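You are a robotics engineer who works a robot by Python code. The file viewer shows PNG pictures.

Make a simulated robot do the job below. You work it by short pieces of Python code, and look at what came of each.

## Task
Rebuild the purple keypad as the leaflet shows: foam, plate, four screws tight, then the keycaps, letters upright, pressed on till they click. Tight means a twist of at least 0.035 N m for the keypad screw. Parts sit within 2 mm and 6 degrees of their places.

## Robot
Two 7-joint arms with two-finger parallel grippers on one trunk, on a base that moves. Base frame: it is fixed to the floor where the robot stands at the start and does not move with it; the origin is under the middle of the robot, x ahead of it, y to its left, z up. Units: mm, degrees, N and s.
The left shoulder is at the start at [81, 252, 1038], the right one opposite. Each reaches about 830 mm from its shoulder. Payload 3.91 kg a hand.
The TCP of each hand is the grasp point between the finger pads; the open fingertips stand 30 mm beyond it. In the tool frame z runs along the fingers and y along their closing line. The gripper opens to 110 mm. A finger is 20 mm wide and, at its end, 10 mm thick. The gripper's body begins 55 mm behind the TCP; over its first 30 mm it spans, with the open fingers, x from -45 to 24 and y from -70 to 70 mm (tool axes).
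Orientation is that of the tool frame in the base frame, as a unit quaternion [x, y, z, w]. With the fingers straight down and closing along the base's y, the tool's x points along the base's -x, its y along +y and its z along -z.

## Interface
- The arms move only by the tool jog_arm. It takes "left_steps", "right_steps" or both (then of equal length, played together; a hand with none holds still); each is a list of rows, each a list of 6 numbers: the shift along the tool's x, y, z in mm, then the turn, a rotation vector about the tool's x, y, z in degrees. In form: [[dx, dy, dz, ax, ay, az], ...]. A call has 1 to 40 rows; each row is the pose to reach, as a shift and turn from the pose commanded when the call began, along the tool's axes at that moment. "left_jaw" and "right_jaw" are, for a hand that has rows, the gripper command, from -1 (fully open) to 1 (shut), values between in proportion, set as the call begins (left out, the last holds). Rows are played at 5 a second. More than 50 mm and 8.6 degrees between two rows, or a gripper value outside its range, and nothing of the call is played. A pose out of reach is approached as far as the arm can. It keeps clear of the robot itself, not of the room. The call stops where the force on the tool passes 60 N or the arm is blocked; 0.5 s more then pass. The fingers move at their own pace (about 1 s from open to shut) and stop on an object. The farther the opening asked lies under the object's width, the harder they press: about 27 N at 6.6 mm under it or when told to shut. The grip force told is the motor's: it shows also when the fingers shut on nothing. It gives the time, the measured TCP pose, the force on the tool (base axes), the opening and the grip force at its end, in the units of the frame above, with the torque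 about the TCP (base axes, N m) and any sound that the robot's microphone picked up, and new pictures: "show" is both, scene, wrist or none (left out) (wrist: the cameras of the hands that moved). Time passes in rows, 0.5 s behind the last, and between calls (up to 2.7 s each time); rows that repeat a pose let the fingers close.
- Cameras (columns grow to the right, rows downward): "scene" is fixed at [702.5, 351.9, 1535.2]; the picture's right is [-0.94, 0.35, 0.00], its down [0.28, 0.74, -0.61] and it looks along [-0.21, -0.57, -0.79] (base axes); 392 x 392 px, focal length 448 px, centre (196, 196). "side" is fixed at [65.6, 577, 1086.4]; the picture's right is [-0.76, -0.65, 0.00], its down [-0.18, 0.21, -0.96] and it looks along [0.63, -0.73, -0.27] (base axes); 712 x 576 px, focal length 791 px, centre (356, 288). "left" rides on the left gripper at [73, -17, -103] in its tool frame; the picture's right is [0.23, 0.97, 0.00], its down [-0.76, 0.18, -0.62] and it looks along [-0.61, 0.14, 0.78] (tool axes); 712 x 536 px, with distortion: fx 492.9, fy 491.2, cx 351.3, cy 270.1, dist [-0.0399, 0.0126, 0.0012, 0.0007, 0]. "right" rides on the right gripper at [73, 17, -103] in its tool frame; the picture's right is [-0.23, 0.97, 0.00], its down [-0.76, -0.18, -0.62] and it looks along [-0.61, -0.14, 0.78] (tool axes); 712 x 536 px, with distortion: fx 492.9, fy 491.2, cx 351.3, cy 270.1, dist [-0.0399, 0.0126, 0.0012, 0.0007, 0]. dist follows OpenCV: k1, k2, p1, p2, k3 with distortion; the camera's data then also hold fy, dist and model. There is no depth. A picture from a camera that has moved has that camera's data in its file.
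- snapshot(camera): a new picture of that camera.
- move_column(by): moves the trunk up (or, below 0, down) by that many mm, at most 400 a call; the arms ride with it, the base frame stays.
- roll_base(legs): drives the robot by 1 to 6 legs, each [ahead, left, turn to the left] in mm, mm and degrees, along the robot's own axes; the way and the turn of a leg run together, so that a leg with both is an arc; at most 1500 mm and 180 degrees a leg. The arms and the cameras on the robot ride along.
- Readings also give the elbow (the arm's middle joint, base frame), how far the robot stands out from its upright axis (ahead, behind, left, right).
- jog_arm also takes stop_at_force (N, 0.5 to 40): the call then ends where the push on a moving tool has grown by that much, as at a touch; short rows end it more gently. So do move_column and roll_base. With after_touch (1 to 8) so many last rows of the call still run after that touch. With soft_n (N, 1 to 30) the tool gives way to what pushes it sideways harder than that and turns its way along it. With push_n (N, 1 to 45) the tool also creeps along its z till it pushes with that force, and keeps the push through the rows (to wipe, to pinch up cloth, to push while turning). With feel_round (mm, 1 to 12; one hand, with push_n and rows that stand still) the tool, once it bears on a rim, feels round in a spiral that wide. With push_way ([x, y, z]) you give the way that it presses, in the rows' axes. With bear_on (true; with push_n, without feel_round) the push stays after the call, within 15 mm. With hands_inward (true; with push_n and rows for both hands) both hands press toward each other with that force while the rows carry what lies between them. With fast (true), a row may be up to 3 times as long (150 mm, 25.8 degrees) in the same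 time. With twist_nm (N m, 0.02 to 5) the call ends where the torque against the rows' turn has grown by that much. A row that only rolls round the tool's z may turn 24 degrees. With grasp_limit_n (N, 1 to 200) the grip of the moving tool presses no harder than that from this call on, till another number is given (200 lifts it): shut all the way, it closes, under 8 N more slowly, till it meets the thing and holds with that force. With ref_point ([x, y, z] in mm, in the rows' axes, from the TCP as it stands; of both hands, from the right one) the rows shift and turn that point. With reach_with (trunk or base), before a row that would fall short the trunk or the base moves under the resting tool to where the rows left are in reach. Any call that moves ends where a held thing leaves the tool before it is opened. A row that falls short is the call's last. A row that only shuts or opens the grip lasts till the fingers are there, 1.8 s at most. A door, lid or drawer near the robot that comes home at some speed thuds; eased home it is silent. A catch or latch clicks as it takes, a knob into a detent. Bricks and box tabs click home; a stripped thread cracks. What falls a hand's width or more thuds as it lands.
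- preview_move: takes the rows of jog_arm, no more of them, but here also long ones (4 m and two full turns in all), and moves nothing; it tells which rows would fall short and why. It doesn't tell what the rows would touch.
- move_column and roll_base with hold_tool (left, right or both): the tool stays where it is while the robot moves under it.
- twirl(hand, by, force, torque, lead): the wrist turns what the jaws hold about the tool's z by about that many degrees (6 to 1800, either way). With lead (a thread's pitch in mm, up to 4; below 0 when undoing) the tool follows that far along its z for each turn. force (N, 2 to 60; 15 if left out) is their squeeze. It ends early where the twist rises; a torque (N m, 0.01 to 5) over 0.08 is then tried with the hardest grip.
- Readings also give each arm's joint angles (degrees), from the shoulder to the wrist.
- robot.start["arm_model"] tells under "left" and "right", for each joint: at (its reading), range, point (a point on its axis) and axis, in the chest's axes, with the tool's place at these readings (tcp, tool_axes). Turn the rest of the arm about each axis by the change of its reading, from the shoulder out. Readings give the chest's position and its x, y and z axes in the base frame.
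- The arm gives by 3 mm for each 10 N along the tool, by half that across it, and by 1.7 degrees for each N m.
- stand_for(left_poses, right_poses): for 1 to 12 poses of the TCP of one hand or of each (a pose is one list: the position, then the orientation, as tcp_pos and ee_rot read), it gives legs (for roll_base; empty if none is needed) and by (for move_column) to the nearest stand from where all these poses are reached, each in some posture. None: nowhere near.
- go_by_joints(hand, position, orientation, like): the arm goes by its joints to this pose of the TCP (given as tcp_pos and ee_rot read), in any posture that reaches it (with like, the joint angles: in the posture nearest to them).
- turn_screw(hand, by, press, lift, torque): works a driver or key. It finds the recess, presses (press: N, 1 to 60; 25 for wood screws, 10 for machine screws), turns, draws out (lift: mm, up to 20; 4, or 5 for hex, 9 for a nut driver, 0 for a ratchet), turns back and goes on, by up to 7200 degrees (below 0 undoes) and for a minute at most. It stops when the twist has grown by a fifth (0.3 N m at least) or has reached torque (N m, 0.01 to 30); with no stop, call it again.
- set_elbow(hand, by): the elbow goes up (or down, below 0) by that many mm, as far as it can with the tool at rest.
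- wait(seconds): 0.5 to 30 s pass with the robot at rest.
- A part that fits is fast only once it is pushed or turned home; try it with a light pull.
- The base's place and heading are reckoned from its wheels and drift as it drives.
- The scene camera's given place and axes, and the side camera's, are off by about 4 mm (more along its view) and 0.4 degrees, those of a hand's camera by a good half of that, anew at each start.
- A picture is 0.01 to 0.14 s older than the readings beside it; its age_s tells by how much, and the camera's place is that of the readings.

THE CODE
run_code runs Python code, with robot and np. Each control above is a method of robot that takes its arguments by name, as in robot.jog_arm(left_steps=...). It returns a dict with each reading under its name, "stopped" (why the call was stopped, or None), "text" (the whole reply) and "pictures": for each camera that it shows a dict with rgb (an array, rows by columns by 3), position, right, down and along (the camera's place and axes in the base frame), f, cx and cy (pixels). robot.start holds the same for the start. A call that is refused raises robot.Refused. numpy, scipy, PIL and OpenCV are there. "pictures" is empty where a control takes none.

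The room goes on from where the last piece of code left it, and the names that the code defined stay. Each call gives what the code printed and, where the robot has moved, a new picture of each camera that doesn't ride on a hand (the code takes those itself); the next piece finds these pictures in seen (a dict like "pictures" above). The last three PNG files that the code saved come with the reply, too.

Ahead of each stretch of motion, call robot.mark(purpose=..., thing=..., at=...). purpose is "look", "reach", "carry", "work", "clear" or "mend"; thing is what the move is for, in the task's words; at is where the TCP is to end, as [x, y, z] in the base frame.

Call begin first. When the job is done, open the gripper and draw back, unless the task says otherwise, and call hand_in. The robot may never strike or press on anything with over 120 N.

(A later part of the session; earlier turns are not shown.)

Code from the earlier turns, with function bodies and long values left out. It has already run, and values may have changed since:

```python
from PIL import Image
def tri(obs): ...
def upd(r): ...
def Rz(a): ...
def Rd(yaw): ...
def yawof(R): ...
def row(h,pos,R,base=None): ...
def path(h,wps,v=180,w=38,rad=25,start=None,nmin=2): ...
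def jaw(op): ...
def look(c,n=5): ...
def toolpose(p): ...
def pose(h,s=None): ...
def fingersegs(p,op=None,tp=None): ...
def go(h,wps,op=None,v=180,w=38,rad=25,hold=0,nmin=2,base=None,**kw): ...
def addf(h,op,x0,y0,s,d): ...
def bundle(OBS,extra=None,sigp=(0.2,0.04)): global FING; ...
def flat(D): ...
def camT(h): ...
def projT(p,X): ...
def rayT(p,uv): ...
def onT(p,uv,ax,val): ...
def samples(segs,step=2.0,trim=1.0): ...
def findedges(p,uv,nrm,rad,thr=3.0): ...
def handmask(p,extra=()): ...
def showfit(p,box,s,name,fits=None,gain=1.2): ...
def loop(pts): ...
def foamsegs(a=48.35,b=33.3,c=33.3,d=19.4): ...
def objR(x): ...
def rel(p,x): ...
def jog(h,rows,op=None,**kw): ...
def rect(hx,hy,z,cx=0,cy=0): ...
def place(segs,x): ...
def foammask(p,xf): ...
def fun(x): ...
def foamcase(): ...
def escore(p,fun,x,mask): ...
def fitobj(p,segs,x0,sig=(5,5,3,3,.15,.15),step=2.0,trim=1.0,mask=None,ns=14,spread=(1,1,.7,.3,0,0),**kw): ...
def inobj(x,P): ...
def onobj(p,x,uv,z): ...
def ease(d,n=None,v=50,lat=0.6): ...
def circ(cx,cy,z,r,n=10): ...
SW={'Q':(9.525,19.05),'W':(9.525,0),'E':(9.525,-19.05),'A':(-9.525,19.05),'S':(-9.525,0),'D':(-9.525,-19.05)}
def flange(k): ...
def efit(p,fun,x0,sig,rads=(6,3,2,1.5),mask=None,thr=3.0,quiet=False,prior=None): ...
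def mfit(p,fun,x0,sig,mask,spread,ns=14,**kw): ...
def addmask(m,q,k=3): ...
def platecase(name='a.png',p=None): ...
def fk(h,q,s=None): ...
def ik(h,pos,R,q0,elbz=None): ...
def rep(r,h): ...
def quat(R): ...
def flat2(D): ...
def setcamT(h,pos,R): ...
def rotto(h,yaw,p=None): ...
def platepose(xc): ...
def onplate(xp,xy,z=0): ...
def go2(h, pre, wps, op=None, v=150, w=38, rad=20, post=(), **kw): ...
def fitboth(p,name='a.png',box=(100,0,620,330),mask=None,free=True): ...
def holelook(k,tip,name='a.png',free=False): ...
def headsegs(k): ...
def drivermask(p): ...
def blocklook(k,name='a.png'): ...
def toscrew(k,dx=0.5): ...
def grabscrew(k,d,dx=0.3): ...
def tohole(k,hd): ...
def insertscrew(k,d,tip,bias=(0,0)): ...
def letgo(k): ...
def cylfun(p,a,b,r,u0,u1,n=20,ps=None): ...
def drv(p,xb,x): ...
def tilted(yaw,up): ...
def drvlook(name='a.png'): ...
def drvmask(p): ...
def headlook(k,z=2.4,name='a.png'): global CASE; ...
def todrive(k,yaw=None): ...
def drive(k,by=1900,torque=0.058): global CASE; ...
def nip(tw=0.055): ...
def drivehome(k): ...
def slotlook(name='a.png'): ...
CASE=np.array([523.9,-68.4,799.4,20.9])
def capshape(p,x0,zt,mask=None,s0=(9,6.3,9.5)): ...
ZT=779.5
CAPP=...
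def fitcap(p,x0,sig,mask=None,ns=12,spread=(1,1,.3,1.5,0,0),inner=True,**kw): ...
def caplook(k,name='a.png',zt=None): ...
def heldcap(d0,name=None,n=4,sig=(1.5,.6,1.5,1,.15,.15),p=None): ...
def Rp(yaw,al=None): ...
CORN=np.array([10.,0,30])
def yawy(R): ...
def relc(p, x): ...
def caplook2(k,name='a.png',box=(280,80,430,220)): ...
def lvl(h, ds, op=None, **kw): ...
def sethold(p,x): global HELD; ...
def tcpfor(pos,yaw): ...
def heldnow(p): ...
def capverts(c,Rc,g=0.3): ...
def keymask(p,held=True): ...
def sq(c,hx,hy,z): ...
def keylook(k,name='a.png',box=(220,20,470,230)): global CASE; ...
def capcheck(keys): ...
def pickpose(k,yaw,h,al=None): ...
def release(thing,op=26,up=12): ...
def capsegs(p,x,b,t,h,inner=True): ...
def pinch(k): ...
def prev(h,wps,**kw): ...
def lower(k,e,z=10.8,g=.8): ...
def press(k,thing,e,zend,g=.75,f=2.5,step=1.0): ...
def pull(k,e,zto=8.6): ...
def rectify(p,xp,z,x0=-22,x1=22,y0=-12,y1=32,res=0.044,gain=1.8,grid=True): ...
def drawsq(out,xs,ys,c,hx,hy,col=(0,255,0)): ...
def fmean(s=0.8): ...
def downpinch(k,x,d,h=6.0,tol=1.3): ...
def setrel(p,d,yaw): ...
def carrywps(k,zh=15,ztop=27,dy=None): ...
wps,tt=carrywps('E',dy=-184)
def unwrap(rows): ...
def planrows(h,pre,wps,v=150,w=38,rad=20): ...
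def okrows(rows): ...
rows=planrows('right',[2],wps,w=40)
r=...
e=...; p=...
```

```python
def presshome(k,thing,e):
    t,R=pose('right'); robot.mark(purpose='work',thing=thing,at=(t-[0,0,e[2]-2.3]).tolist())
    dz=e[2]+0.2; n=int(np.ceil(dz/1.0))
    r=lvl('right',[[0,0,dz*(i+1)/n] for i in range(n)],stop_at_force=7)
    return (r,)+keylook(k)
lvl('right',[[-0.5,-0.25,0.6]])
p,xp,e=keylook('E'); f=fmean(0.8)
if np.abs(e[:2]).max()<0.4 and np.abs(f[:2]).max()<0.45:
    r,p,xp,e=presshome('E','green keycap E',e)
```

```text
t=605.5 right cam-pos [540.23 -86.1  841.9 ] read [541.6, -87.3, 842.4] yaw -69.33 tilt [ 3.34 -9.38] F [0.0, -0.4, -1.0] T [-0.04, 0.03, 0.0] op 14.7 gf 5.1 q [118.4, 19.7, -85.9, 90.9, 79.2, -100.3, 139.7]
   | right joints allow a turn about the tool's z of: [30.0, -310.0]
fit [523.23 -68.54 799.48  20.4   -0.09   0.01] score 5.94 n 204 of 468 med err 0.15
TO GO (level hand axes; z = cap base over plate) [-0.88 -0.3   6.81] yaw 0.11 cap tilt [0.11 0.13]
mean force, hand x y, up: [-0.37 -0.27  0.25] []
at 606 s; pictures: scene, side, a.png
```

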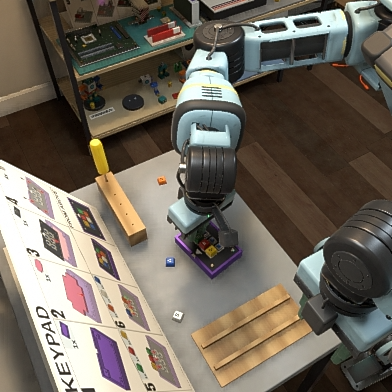

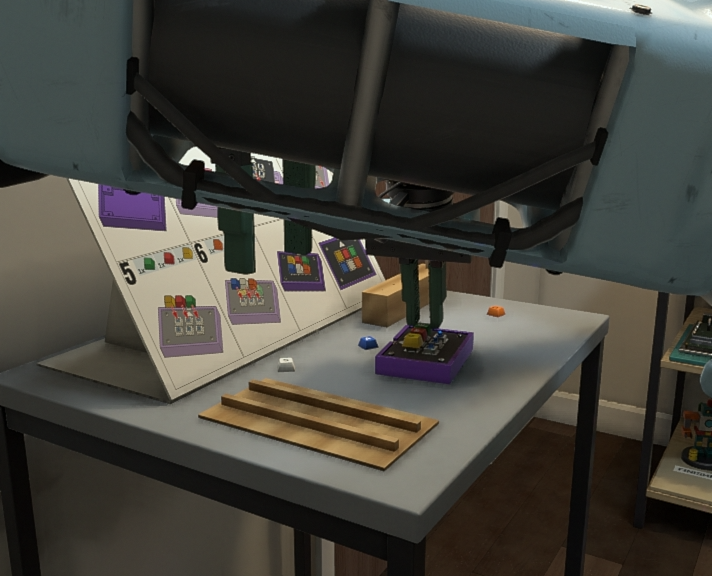

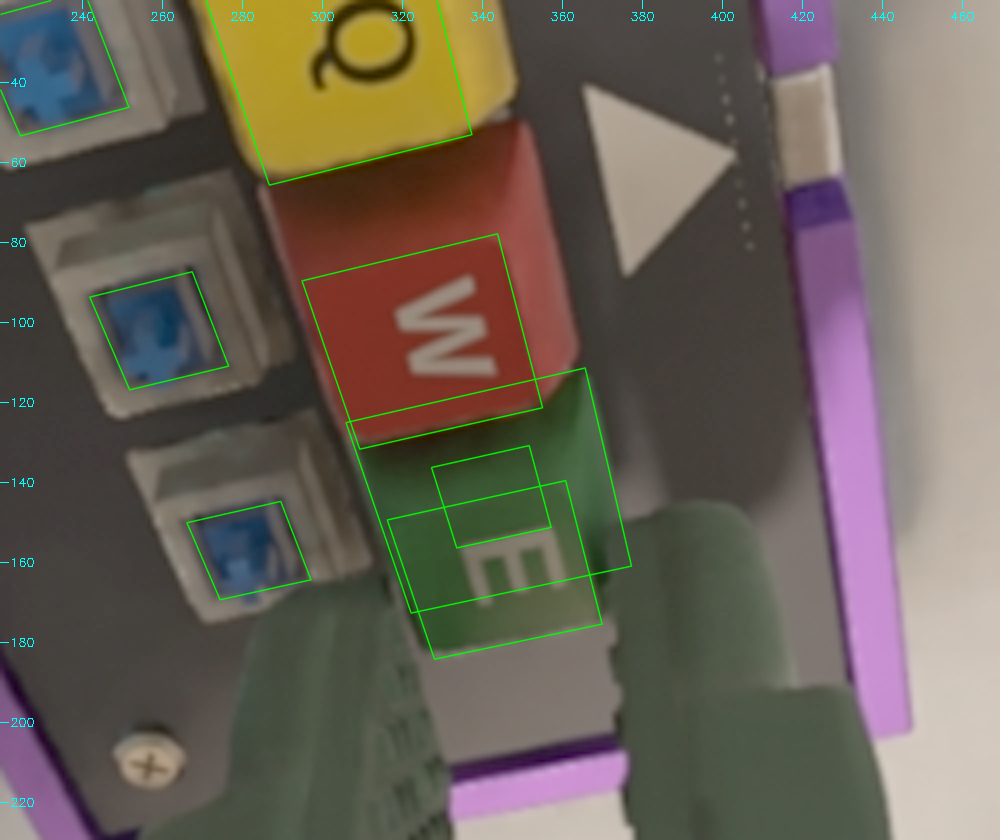

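```python
def centre_press(k,thing,e,f=None,bias=(0,0),tries=2,tol=0.38):
    p=xp=r=None
    for i in range(tries+1):
        d=e[:2]-bias
        if np.abs(d).max()<tol:
            r,p,xp,e=presshome(k,thing,e); break
        if i==tries: fmean(0.8); break
        lvl('right',[[d[0]*.95,d[1]*.95,np.clip(e[2]-6.9,-1,1.5)]]); p,xp,e=keylook(k)
    return r,p,xp,e
r,p,xp,e=centre_press('E','green keycap E',e,bias=(-0.15,0))
```

```text
t=606.8 right cam-pos [540.25 -87.53 842.95] read [541.8, -87.1, 843.5] yaw -69.34 tilt [ 3.44 -9.33] F [0.3, -0.7, 0.6] T [-0.01, 0.01, 0.0] op 14.7 gf 5.8 q [118.4, 19.9, -85.8, 91.1, 79.2, -100.3, 139.7]
   | right joints allow a turn about the tool's z of: [30.0, -310.0]
fit [523.71 -69.11 800.36  20.37  -0.09   0.  ] score 6.01 n 201 of 468 med err 0.16
TO GO (level hand axes; z = cap base over plate) [-0.25  0.35  6.99] yaw 0.09 cap tilt [0.01 0.08]
t=608.6 right cam-pos [540.94 -85.82 837.68] read [541.7, -88.4, 837.9] yaw -69.42 tilt [ 3.31 -9.25] F [0.0, -0.9, 4.7] T [0.02, 0.01, -0.01] op 14.7 gf 4.6 q [117.9, 19.9, -86.0, 90.9, 78.7, -99.9, 139.6]
   | right joints allow a turn about the tool's z of: [30.0, -310.0]
   | heard: snap, click
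fit [523.95 -67.38 799.88  20.34  -0.05   0.01] score 5.89 n 203 of 468 med err 0.39
TO GO (level hand axes; z = cap base over plate) [-0.16 -0.03  2.21] yaw 0.14 cap tilt [ 0.13 -0.  ]
at 609 s; pictures: scene, side, a.png
```

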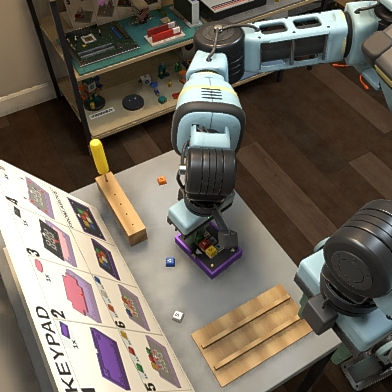

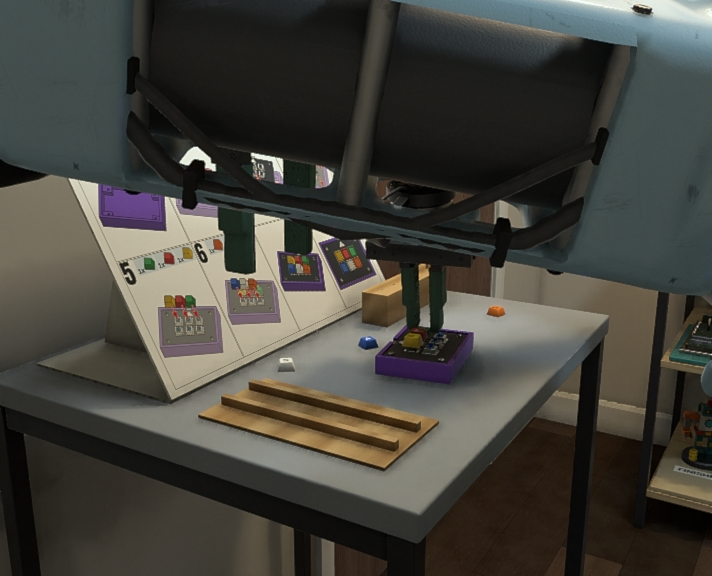

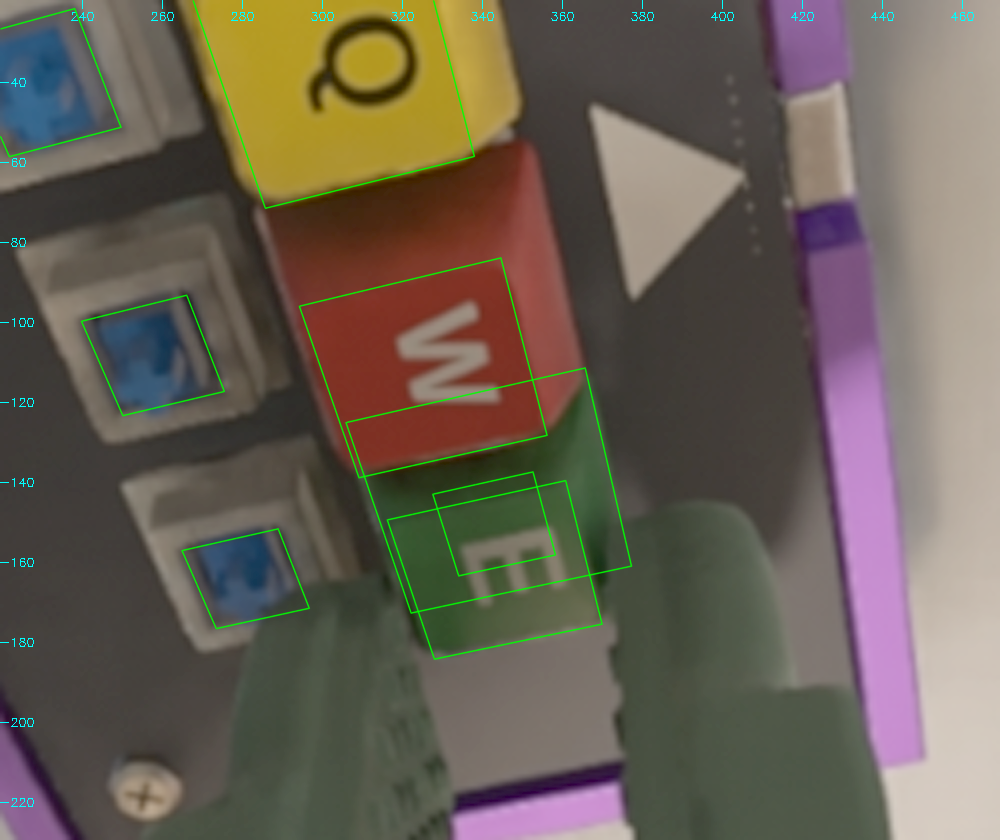

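```python
def pulltest(k,up=8.3):
    r=lvl('right',[[0,0,-z] for z in (2.5,4.8,up-1.8,up-.8,up)])
    p,xp,e=keylook(k); f=fmean(0.6); return p,xp,e,f
p,xp,e,f=pulltest('E')
s,s2=capcheck('ASD')
```

```text
t=609.9 right cam-pos [541.9  -86.83 839.79] read [541.8, -88.1, 842.5] yaw -69.36 tilt [ 3.23 -9.26] F [-0.1, 0.3, -1.4] T [0.01, 0.04, -0.04] op 14.7 gf 5.9 q [118.2, 19.8, -85.7, 90.9, 79.0, -100.4, 139.6]
   | right joints allow a turn about the tool's z of: [30.0, -310.0]
fit [524.81 -68.41 797.9   20.4   -0.05  -0.  ] score 5.97 n 201 of 468 med err 0.15
TO GO (level hand axes; z = cap base over plate) [-0.14 -0.05  6.3 ] yaw 0.14 cap tilt [0.21 0.02]
mean force, hand x y, up: [ 0.53 -0.1  -2.47] []
at 611 s; pictures: scene, side, a.png, b.png, c.png
```

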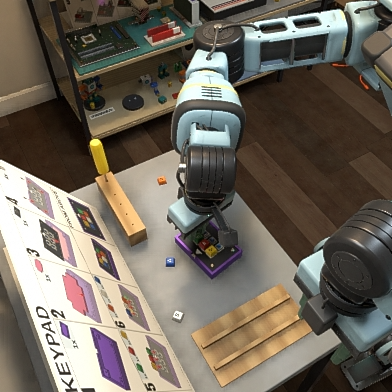

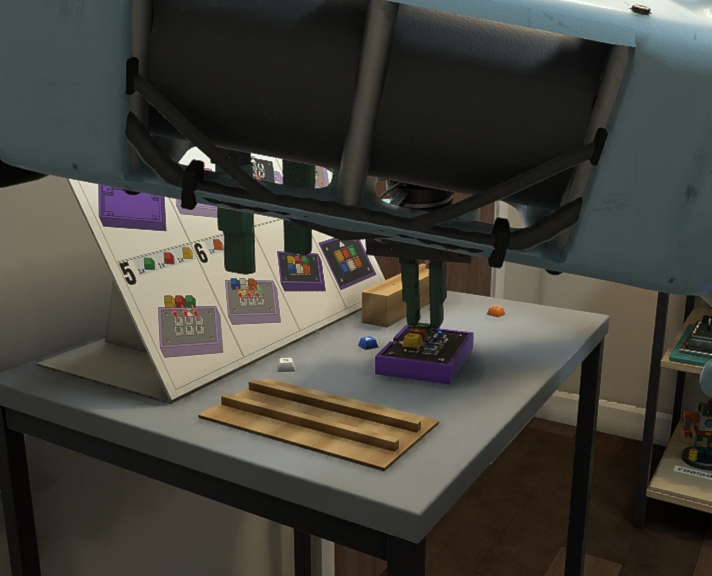

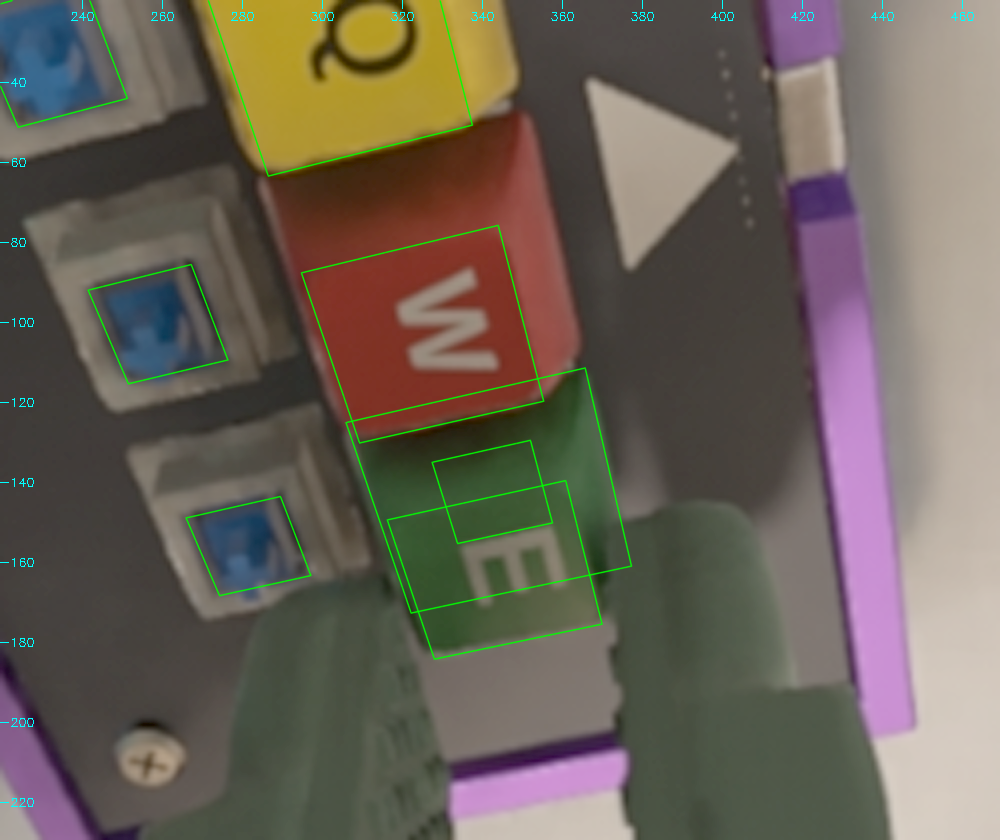

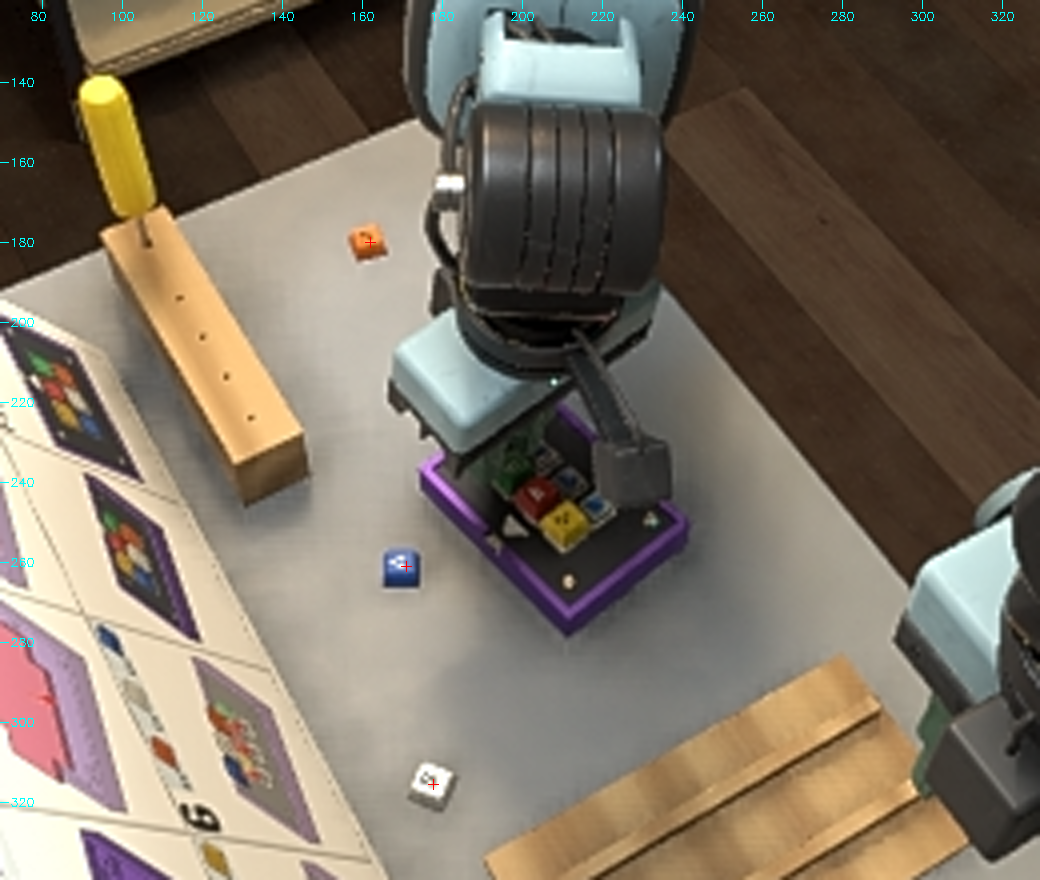

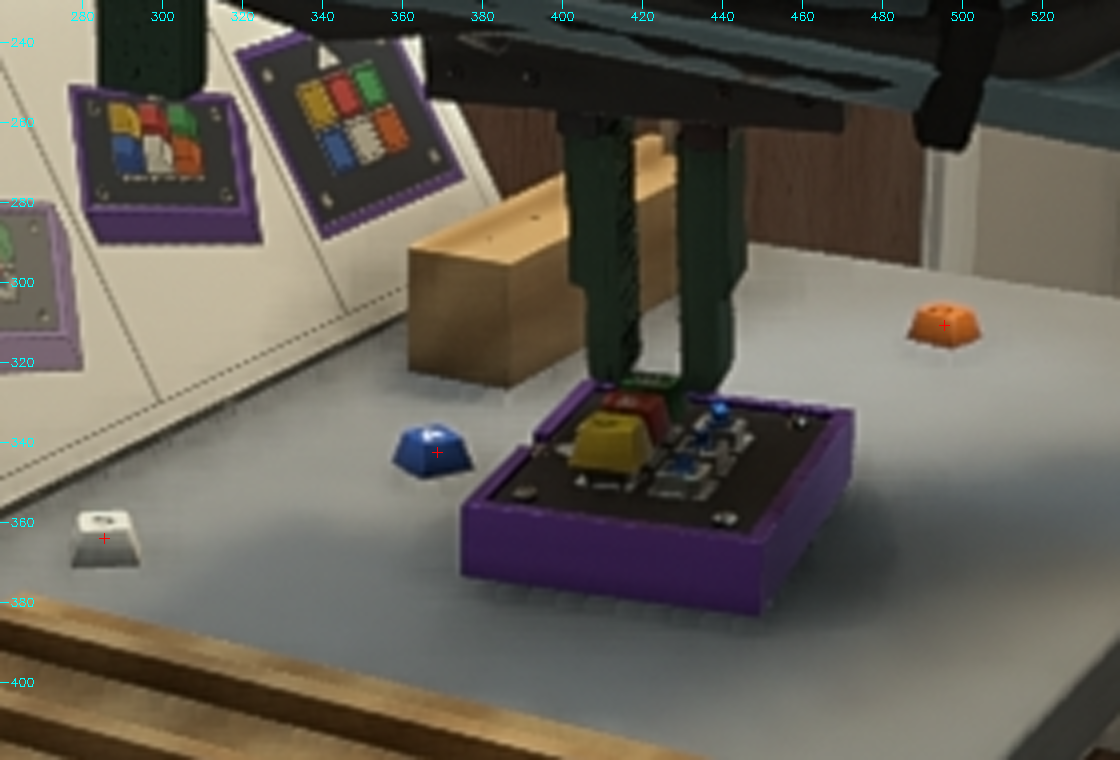

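```python
DONE=['W','Q','E']
release('green keycap E',up=14)
AL=-10.; CORN=np.array([-10.,0,30])
CAPP['D']=(556.0,-261.3,-2.7)
tt,RR=pickpose('D',-2.7,6.0)
rows=planrows('right',[],[(*(tt+[0,14,36]),RR),(*(tt+[0,0,7]),RR)],v=170,rad=24)
if okrows(rows):
    robot.mark(purpose='reach',thing='orange keycap D',at=tt.tolist())
    r=jog('right',rows)
    p,x,d=caplook2('D',box=(280,110,430,250))
```

```text
t=611.8 right cam-pos [541.97 -87.88 857.77] read [541.3, -88.4, 857.5] yaw -69.36 tilt [ 3.34 -9.36] F [0.2, -0.5, 0.2] T [0.02, -0.02, 0.02] op 25.7 gf 0.1 q [119.4, 20.0, -84.6, 91.2, 80.1, -101.8, 139.5]
   | right joints allow a turn about the tool's z of: [30.0, -310.0]
preview: 13 every row is in reach
t=614.9 right cam-pos [ 551.72 -260.82  821.88] read [551.5, -261.2, 823.3] yaw -2.51 tilt [-9.78  0.6 ] F [0.6, 0.0, -0.2] T [0.0, 0.03, 0.0] op 25.7 gf 0.1 q [114.4, 42.7, -82.4, 87.2, 90.7, -98.0, 47.3]
   | right joints allow a turn about the tool's z of: [120.0, -220.0]
fit [ 556.91 -261.89  779.88   -2.93   -0.04    0.07] score 4.54 n 138 of 149 med err 0.30
cap base from pinch point [-0.5  -0.94 10.74 -0.42]
at 615 s; pictures: scene, side, a.png
```

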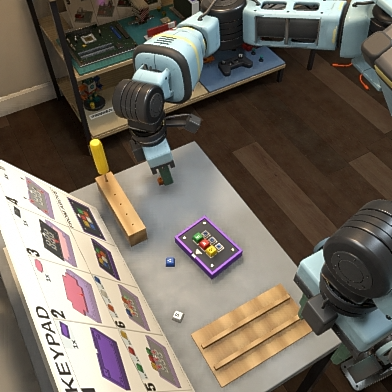

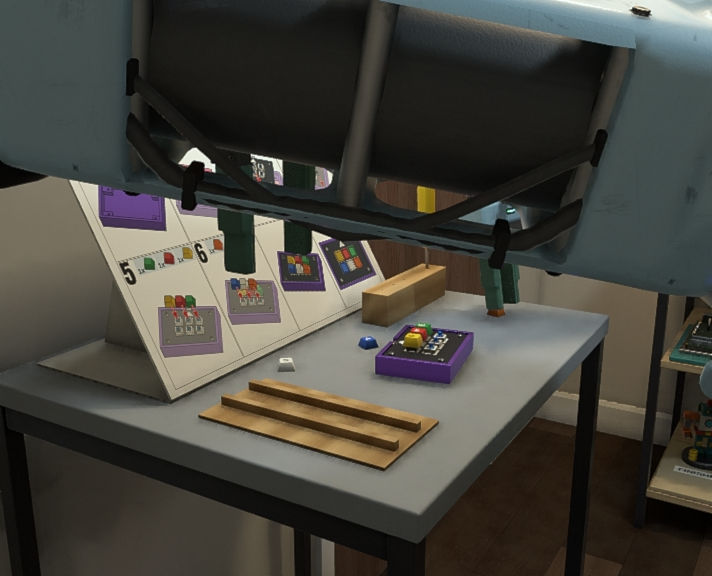

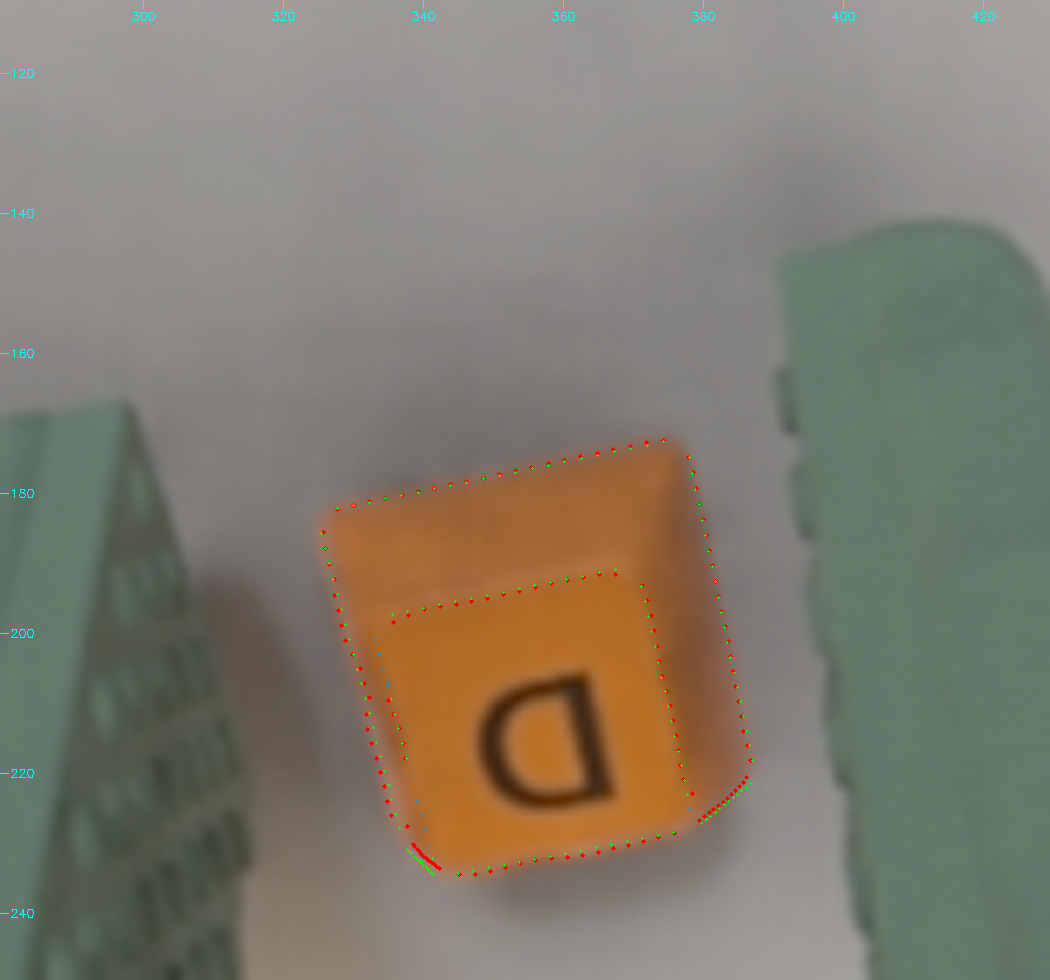

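```python
def caplook2(k,name='a.png',box=(290,140,440,280)):
    p=look('right',6); c=CAPP[k]
    x=fitcap(p,[c[0],c[1],ZT,c[2]],(3,3,.8,4,.15,.15)); d=relc(p,x); print('cap base from pinch point',d)
    showfit(p,box,7,name,gain=1.5); return p,x,d
p,x,d=downpinch('D',x,d,h=6.1)
```

```text
t=615.8 right cam-pos [ 550.43 -262.03  818.32] read [552.2, -263.2, 818.7] yaw -2.95 tilt [-9.75  0.63] F [0.3, 0.4, -0.5] T [0.0, 0.0, -0.04] op 25.7 gf 0.2 q [114.0, 42.7, -82.4, 87.0, 90.4, -97.6, 47.5]
   | right joints allow a turn about the tool's z of: [120.0, -220.0]
fit [ 555.61 -262.23  779.02   -2.14    0.03    0.07] score 4.53 n 145 of 149 med err 0.28
cap base from pinch point [-0.45 -0.    8.04  0.81]
at 616 s; pictures: scene, side, a.png
```

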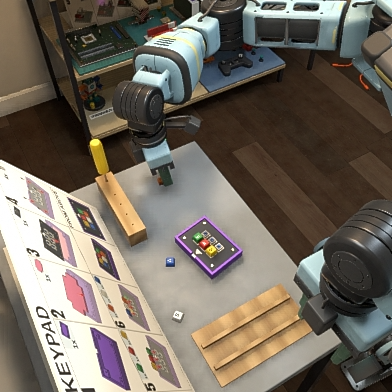

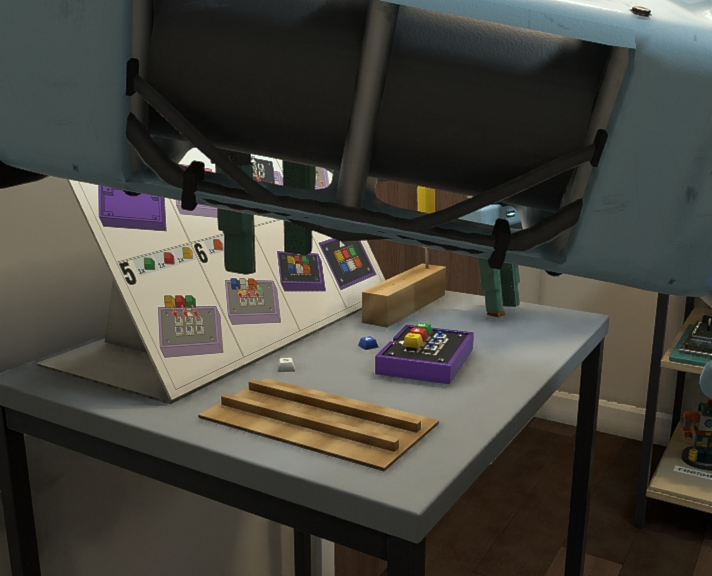

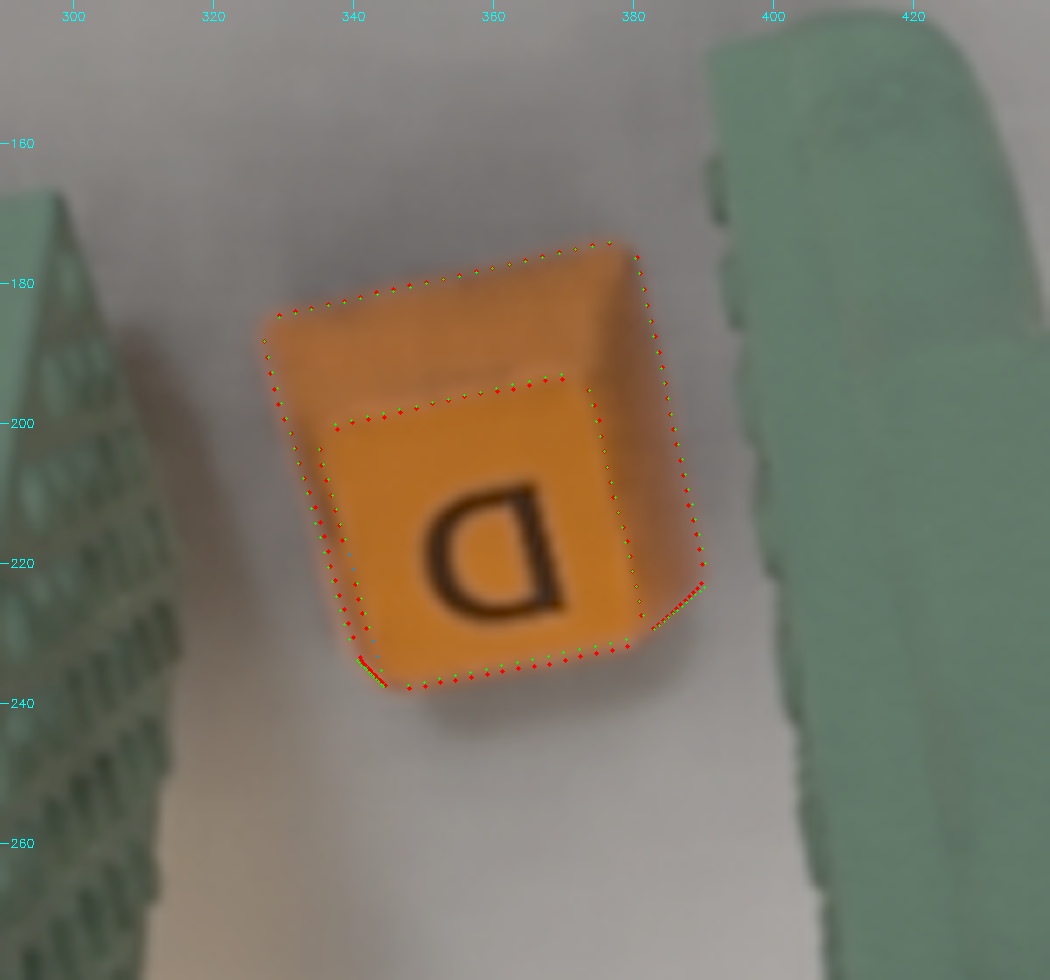

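```python
lvl('right',[[-0.2,0,1.9,0.4]])
p,x,d=caplook2('D'); CAPP['D']=(x[0],x[1],x[3]); d0=d
if abs(d[0])<1.5 and 4.9<d[2]<7.2: p,x,d=pinch('D')
```

```text
t=616.3 right cam-pos [ 551.66 -260.93  815.83] read [552.1, -262.2, 818.0] yaw -2.57 tilt [-9.76  0.53] F [0.3, 0.1, 0.1] T [0.02, 0.01, -0.02] op 25.7 gf 0.0 q [113.9, 42.5, -82.5, 86.9, 90.2, -97.5, 47.0]
   | right joints allow a turn about the tool's z of: [120.0, -210.0]
fit [ 556.27 -262.12  778.93   -2.39    0.05    0.07] score 4.57 n 148 of 149 med err 0.31
cap base from pinch point [ 0.08 -1.03  5.64  0.18]
t=617.5 right cam-pos [ 551.57 -260.94  815.74] read [552.1, -262.2, 817.9] yaw -2.57 tilt [-9.75  0.52] F [0.1, 0.5, -0.5] T [0.01, 0.05, 0.01] op 14.5 gf 4.3 q [113.9, 42.5, -82.5, 86.9, 90.2, -97.5, 47.0]
   | right_mean force: [-0.24, -0.01, -0.17]
   | right joints allow a turn about the tool's z of: [120.0, -210.0]
fit [ 556.07 -260.81  780.03   -3.16   -0.      0.04] score 4.50 n 59 of 149 med err 0.20
cap base from pinch point [ 0.25  0.28  4.45 -0.59]
at 618 s; pictures: scene, side, a.png, b.png
```

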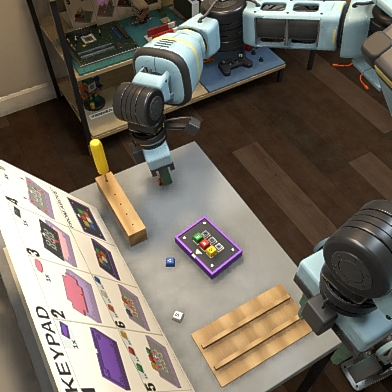

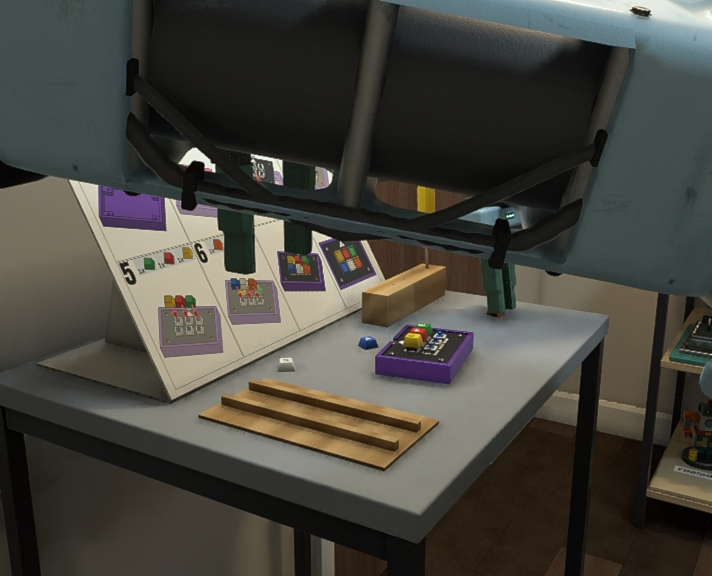

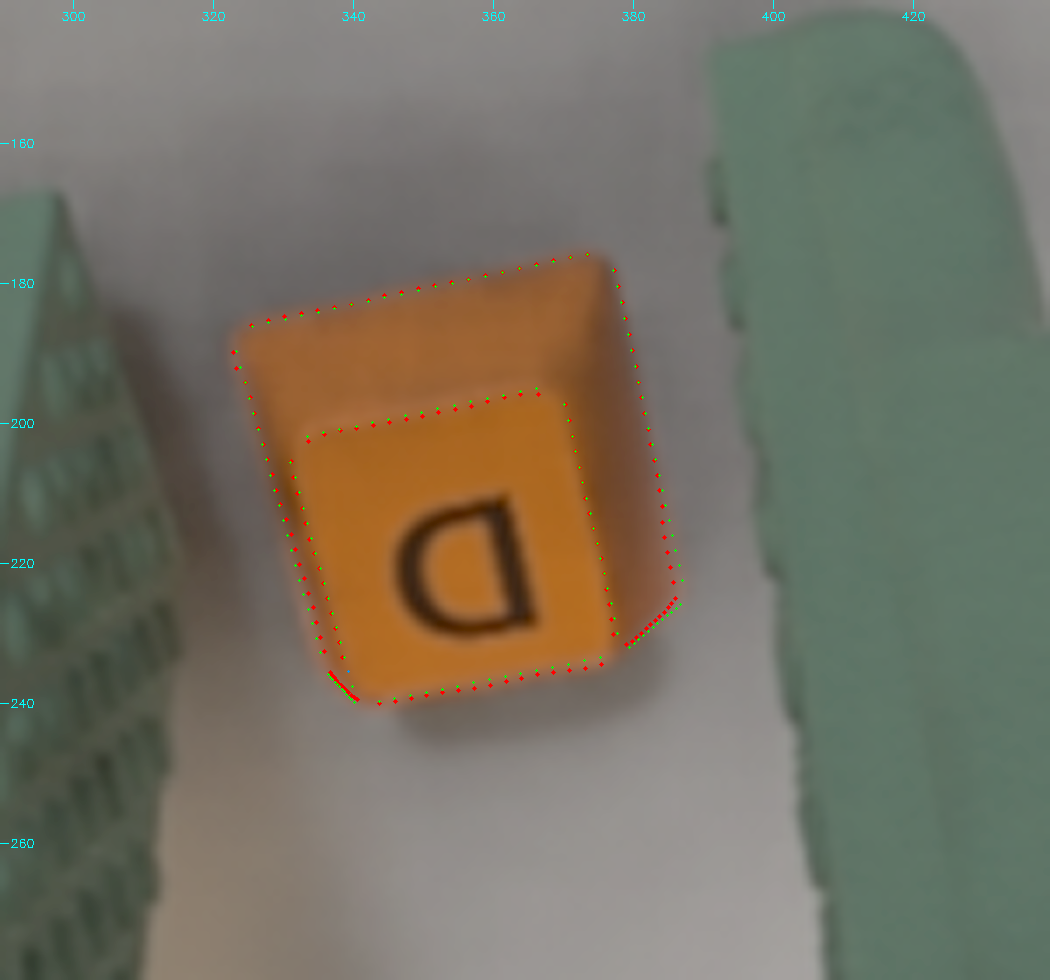

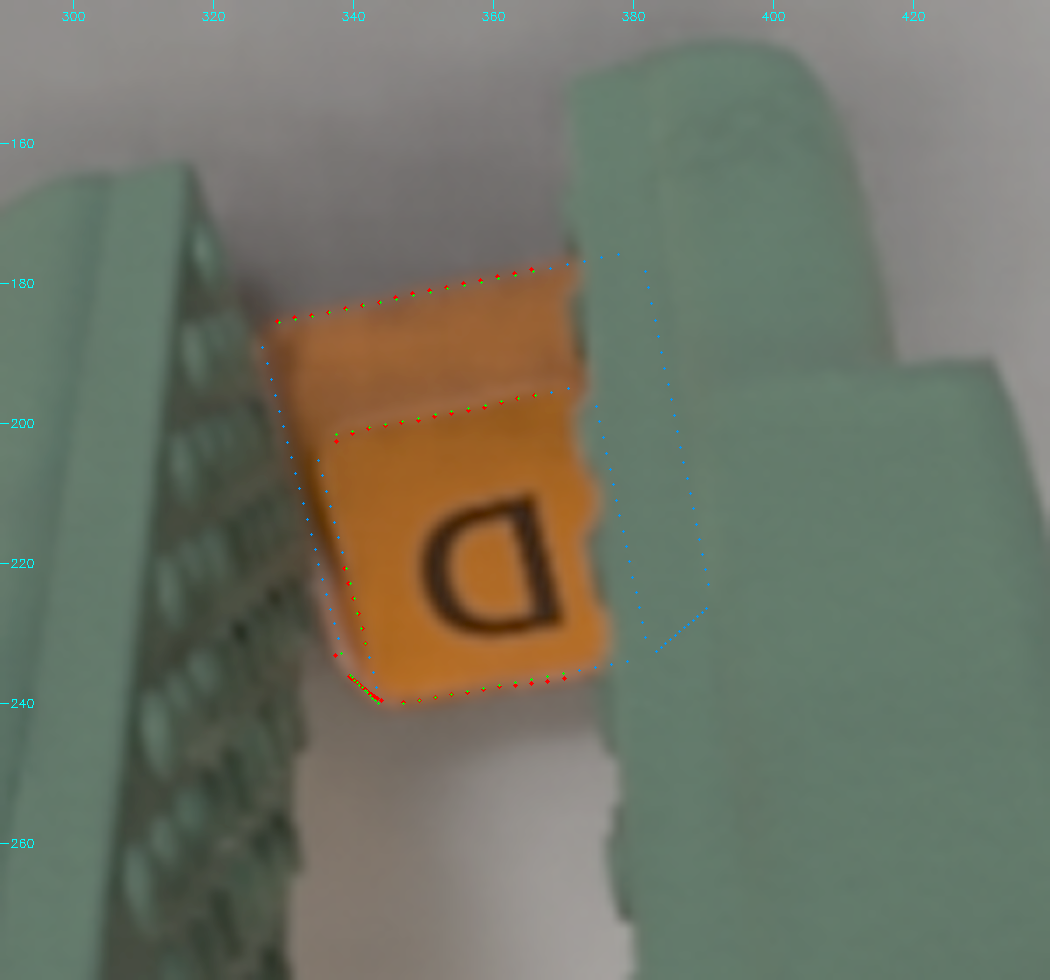

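```python
setrel(p,[-0.05,0.15,5.3],-2.9)
keylook.__defaults__=('a.png',(240,90,490,300))
wps,tt=carrywps('D',zh=17,ztop=25)
rows=planrows('right',[2],wps,v=160,rad=22)
if okrows(rows):
    robot.mark(purpose='carry',thing='orange keycap D',at=(tt-[0,0,10]).tolist())
    r=jog('right',rows)
    p,xp,e=keylook('D')
```

```text
preview: 10 every row is in reach
t=619.9 right cam-pos [517.34 -90.2  851.21] read [517.9, -90.8, 852.1] yaw 21.09 tilt [-9.17 -3.52] F [-0.3, -0.1, 0.5] T [0.0, -0.01, -0.02] op 14.5 gf 3.8 q [117.8, 21.9, -83.1, 88.8, 91.9, -101.6, 46.4]
   | right joints allow a turn about the tool's z of: [120.0, -210.0]
fit [523.62 -67.75 799.4   20.59  -0.06  -0.09] score 6.56 n 337 of 468 med err 0.18
TO GO (level hand axes; z = cap base over plate) [ 0.49 -0.19 16.83] yaw 0.06 cap tilt [0.02 0.09]
at 620 s; pictures: scene, side, a.png
```

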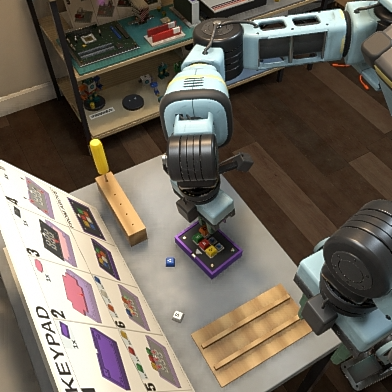

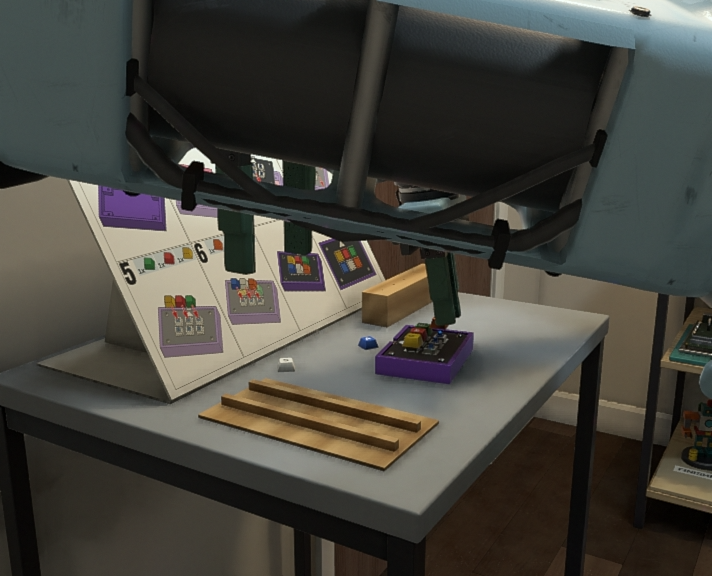

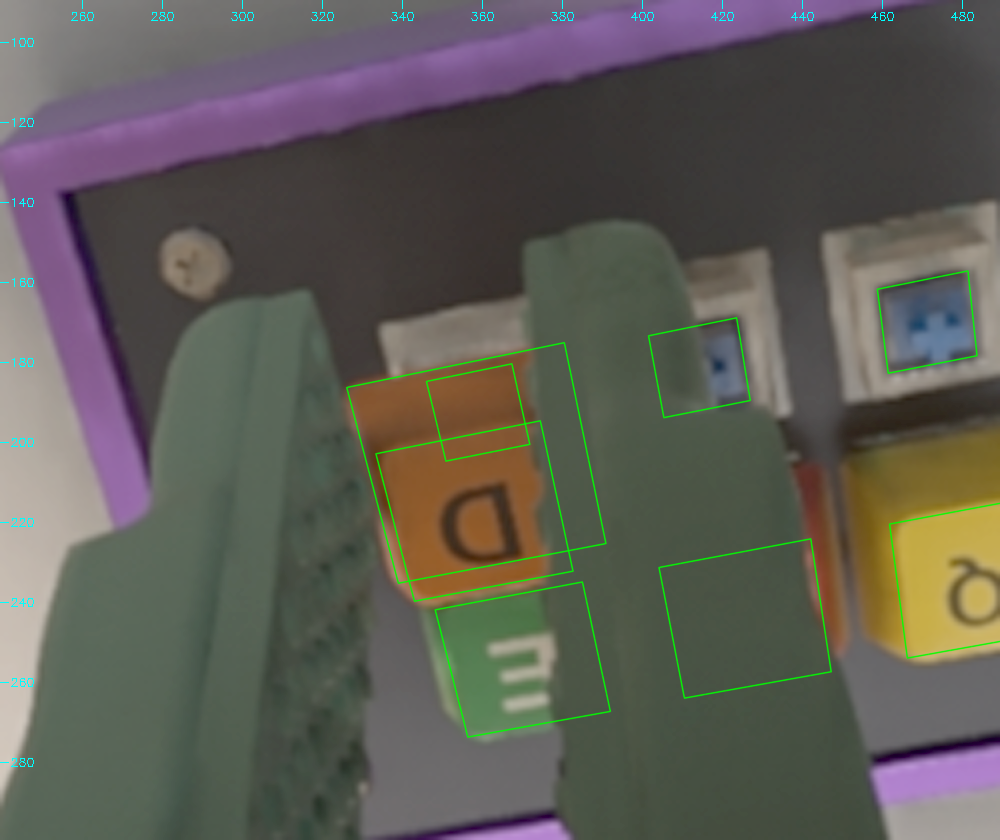

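```python
p,xp,e=lower('D',e,z=10.5)
if np.abs(e[:2]).max()<1.0:
    p,xp,e=lower('D',e,z=7.0,g=.6); f=fmean(0.8)
    if np.abs(e[:2]).max()<1.1 and e[2]>6.1: r,p,xp,e=centre_press('D','orange keycap D',e)
```

```text
t=620.7 right cam-pos [517.48 -92.18 845.63] read [518.3, -92.1, 845.2] yaw 20.99 tilt [-9.16 -3.45] F [-0.3, 0.1, -0.4] T [-0.01, 0.03, 0.02] op 14.5 gf 4.1 q [117.3, 22.0, -83.4, 88.9, 91.5, -101.1, 46.3]
   | right joints allow a turn about the tool's z of: [120.0, -210.0]
fit [524.17 -69.12 799.83  20.5   -0.07  -0.09] score 6.53 n 337 of 468 med err 0.15
TO GO (level hand axes; z = cap base over plate) [-0.07  0.23 10.83] yaw 0.06 cap tilt [0.01 0.03]
t=621.5 right cam-pos [517.41 -91.75 841.65] read [518.5, -92.9, 842.1] yaw 21.03 tilt [-9.14 -3.35] F [-1.0, 0.3, 1.1] T [0.01, -0.01, 0.02] op 14.5 gf 4.6 q [116.9, 22.2, -83.5, 89.0, 91.1, -100.8, 46.3]
   | right joints allow a turn about the tool's z of: [120.0, -210.0]
fit [524.55 -68.43 800.05  20.53  -0.02  -0.12] score 6.50 n 335 of 468 med err 0.16
TO GO (level hand axes; z = cap base over plate) [-0.56  0.25  6.65] yaw 0.05 cap tilt [-0.01 -0.07]
mean force, hand x y, up: [-0.23  0.64  0.41] []
t=622.9 right cam-pos [516.35 -91.45 840.47] read [518.8, -92.5, 842.3] yaw 20.96 tilt [-9.22 -3.41] F [-0.3, -0.3, 0.5] T [0.01, -0.03, 0.0] op 14.5 gf 4.0 q [116.9, 22.0, -83.5, 88.9, 91.1, -100.8, 46.3]
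   | right joints allow a turn about the tool's z of: [120.0, -210.0]
fit [523.14 -68.62 798.7   20.5   -0.03  -0.04] score 6.53 n 336 of 468 med err 0.15
TO GO (level hand axes; z = cap base over plate) [-0.1  -0.06  6.79] yaw 0.1 cap tilt [ 0.07 -0.  ]
t=624.8 right cam-pos [518.07 -92.26 839.33] read [518.5, -91.3, 838.3] yaw 21.06 tilt [-9.15 -3.48] F [-0.2, -0.7, -0.1] T [0.0, -0.05, 0.01] op 14.6 gf 5.6 q [116.6, 22.0, -83.5, 88.7, 90.8, -100.7, 46.2]
   | right joints allow a turn about the tool's z of: [120.0, -210.0]
   | heard: click
   | stopped in row 7 (right hand): the force on the tool changed by as much as was asked; the commanded pose now lies on the row's line, as far along as the tool got
fit [524.49 -69.45 799.68  20.58  -0.08  -0.08] score 6.58 n 336 of 468 med err 0.18
TO GO (level hand axes; z = cap base over plate) [0.25 0.09 4.67] yaw 0.07 cap tilt [0.01 0.05]
at 625 s; pictures: scene, side, a.png
```

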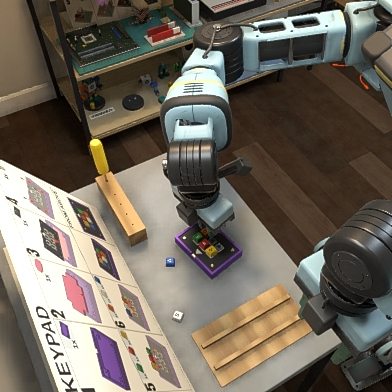

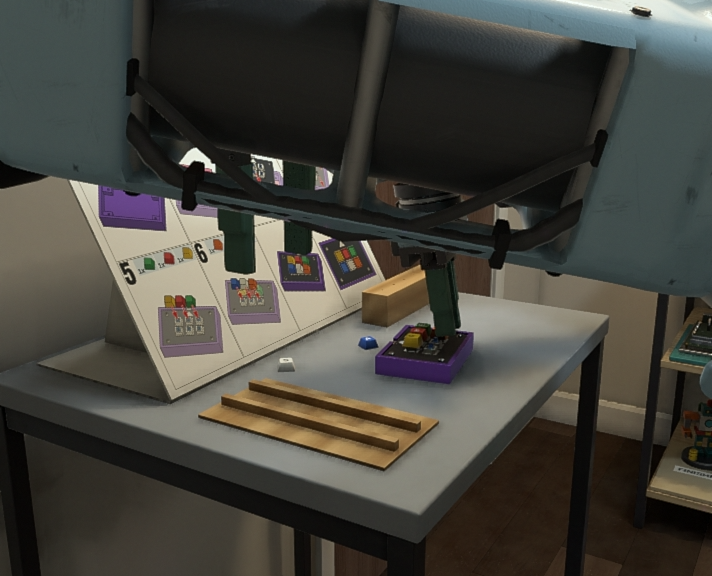

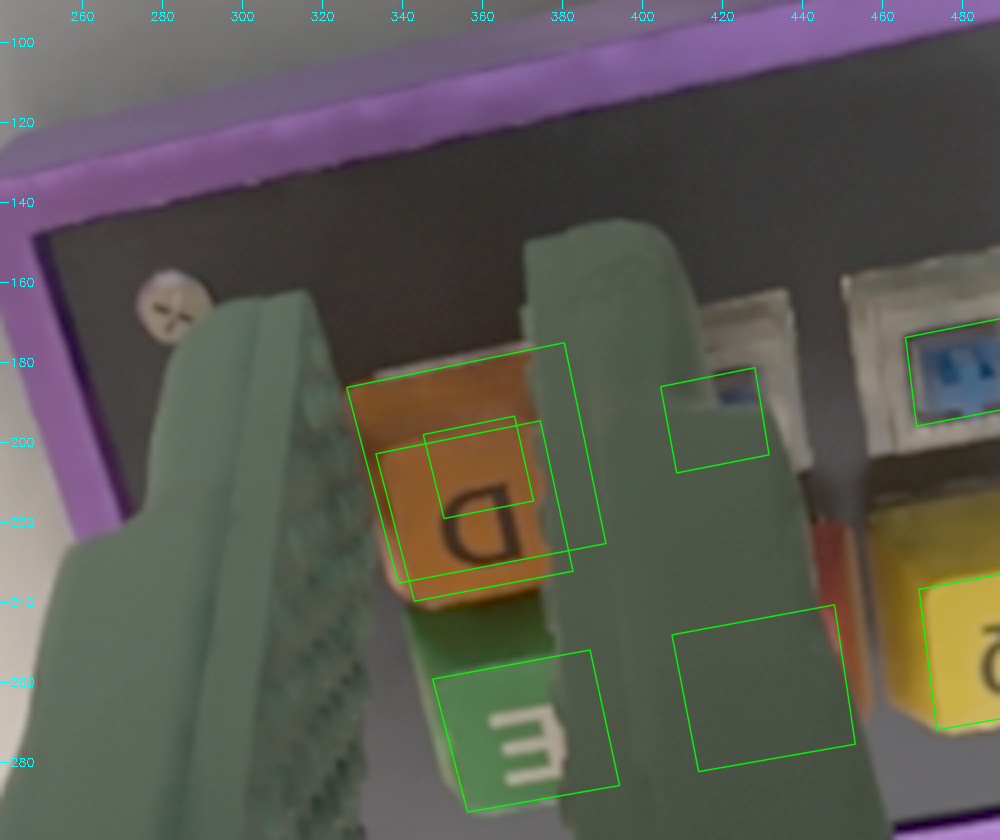

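```python
f=fmean(1.5); p=look('right',10)
im,out,xs,ys=rectify(p,xp,15.4,x0=-22,x1=22,y0=-32,y1=32,res=0.055)
for k in 'DEQ': drawsq(out,xs,ys,SW[k],6.5,6.05)
Image.fromarray(out).save('a.png')
im,out,xs,ys=rectify(p,xp,5.8,x0=-22,x1=22,y0=-32,y1=32,res=0.055)
for k in 'DEQ': drawsq(out,xs,ys,SW[k],9,9)
for k in 'AS': drawsq(out,xs,ys,SW[k],3.7,3.7); drawsq(out,xs,ys,SW[k],5.8,5.8)
Image.fromarray(out).save('b.png')
```

```text
mean force, hand x y, up: [0.32 0.25 0.45] []
at 626 s; pictures: scene, side, a.png, b.png
```

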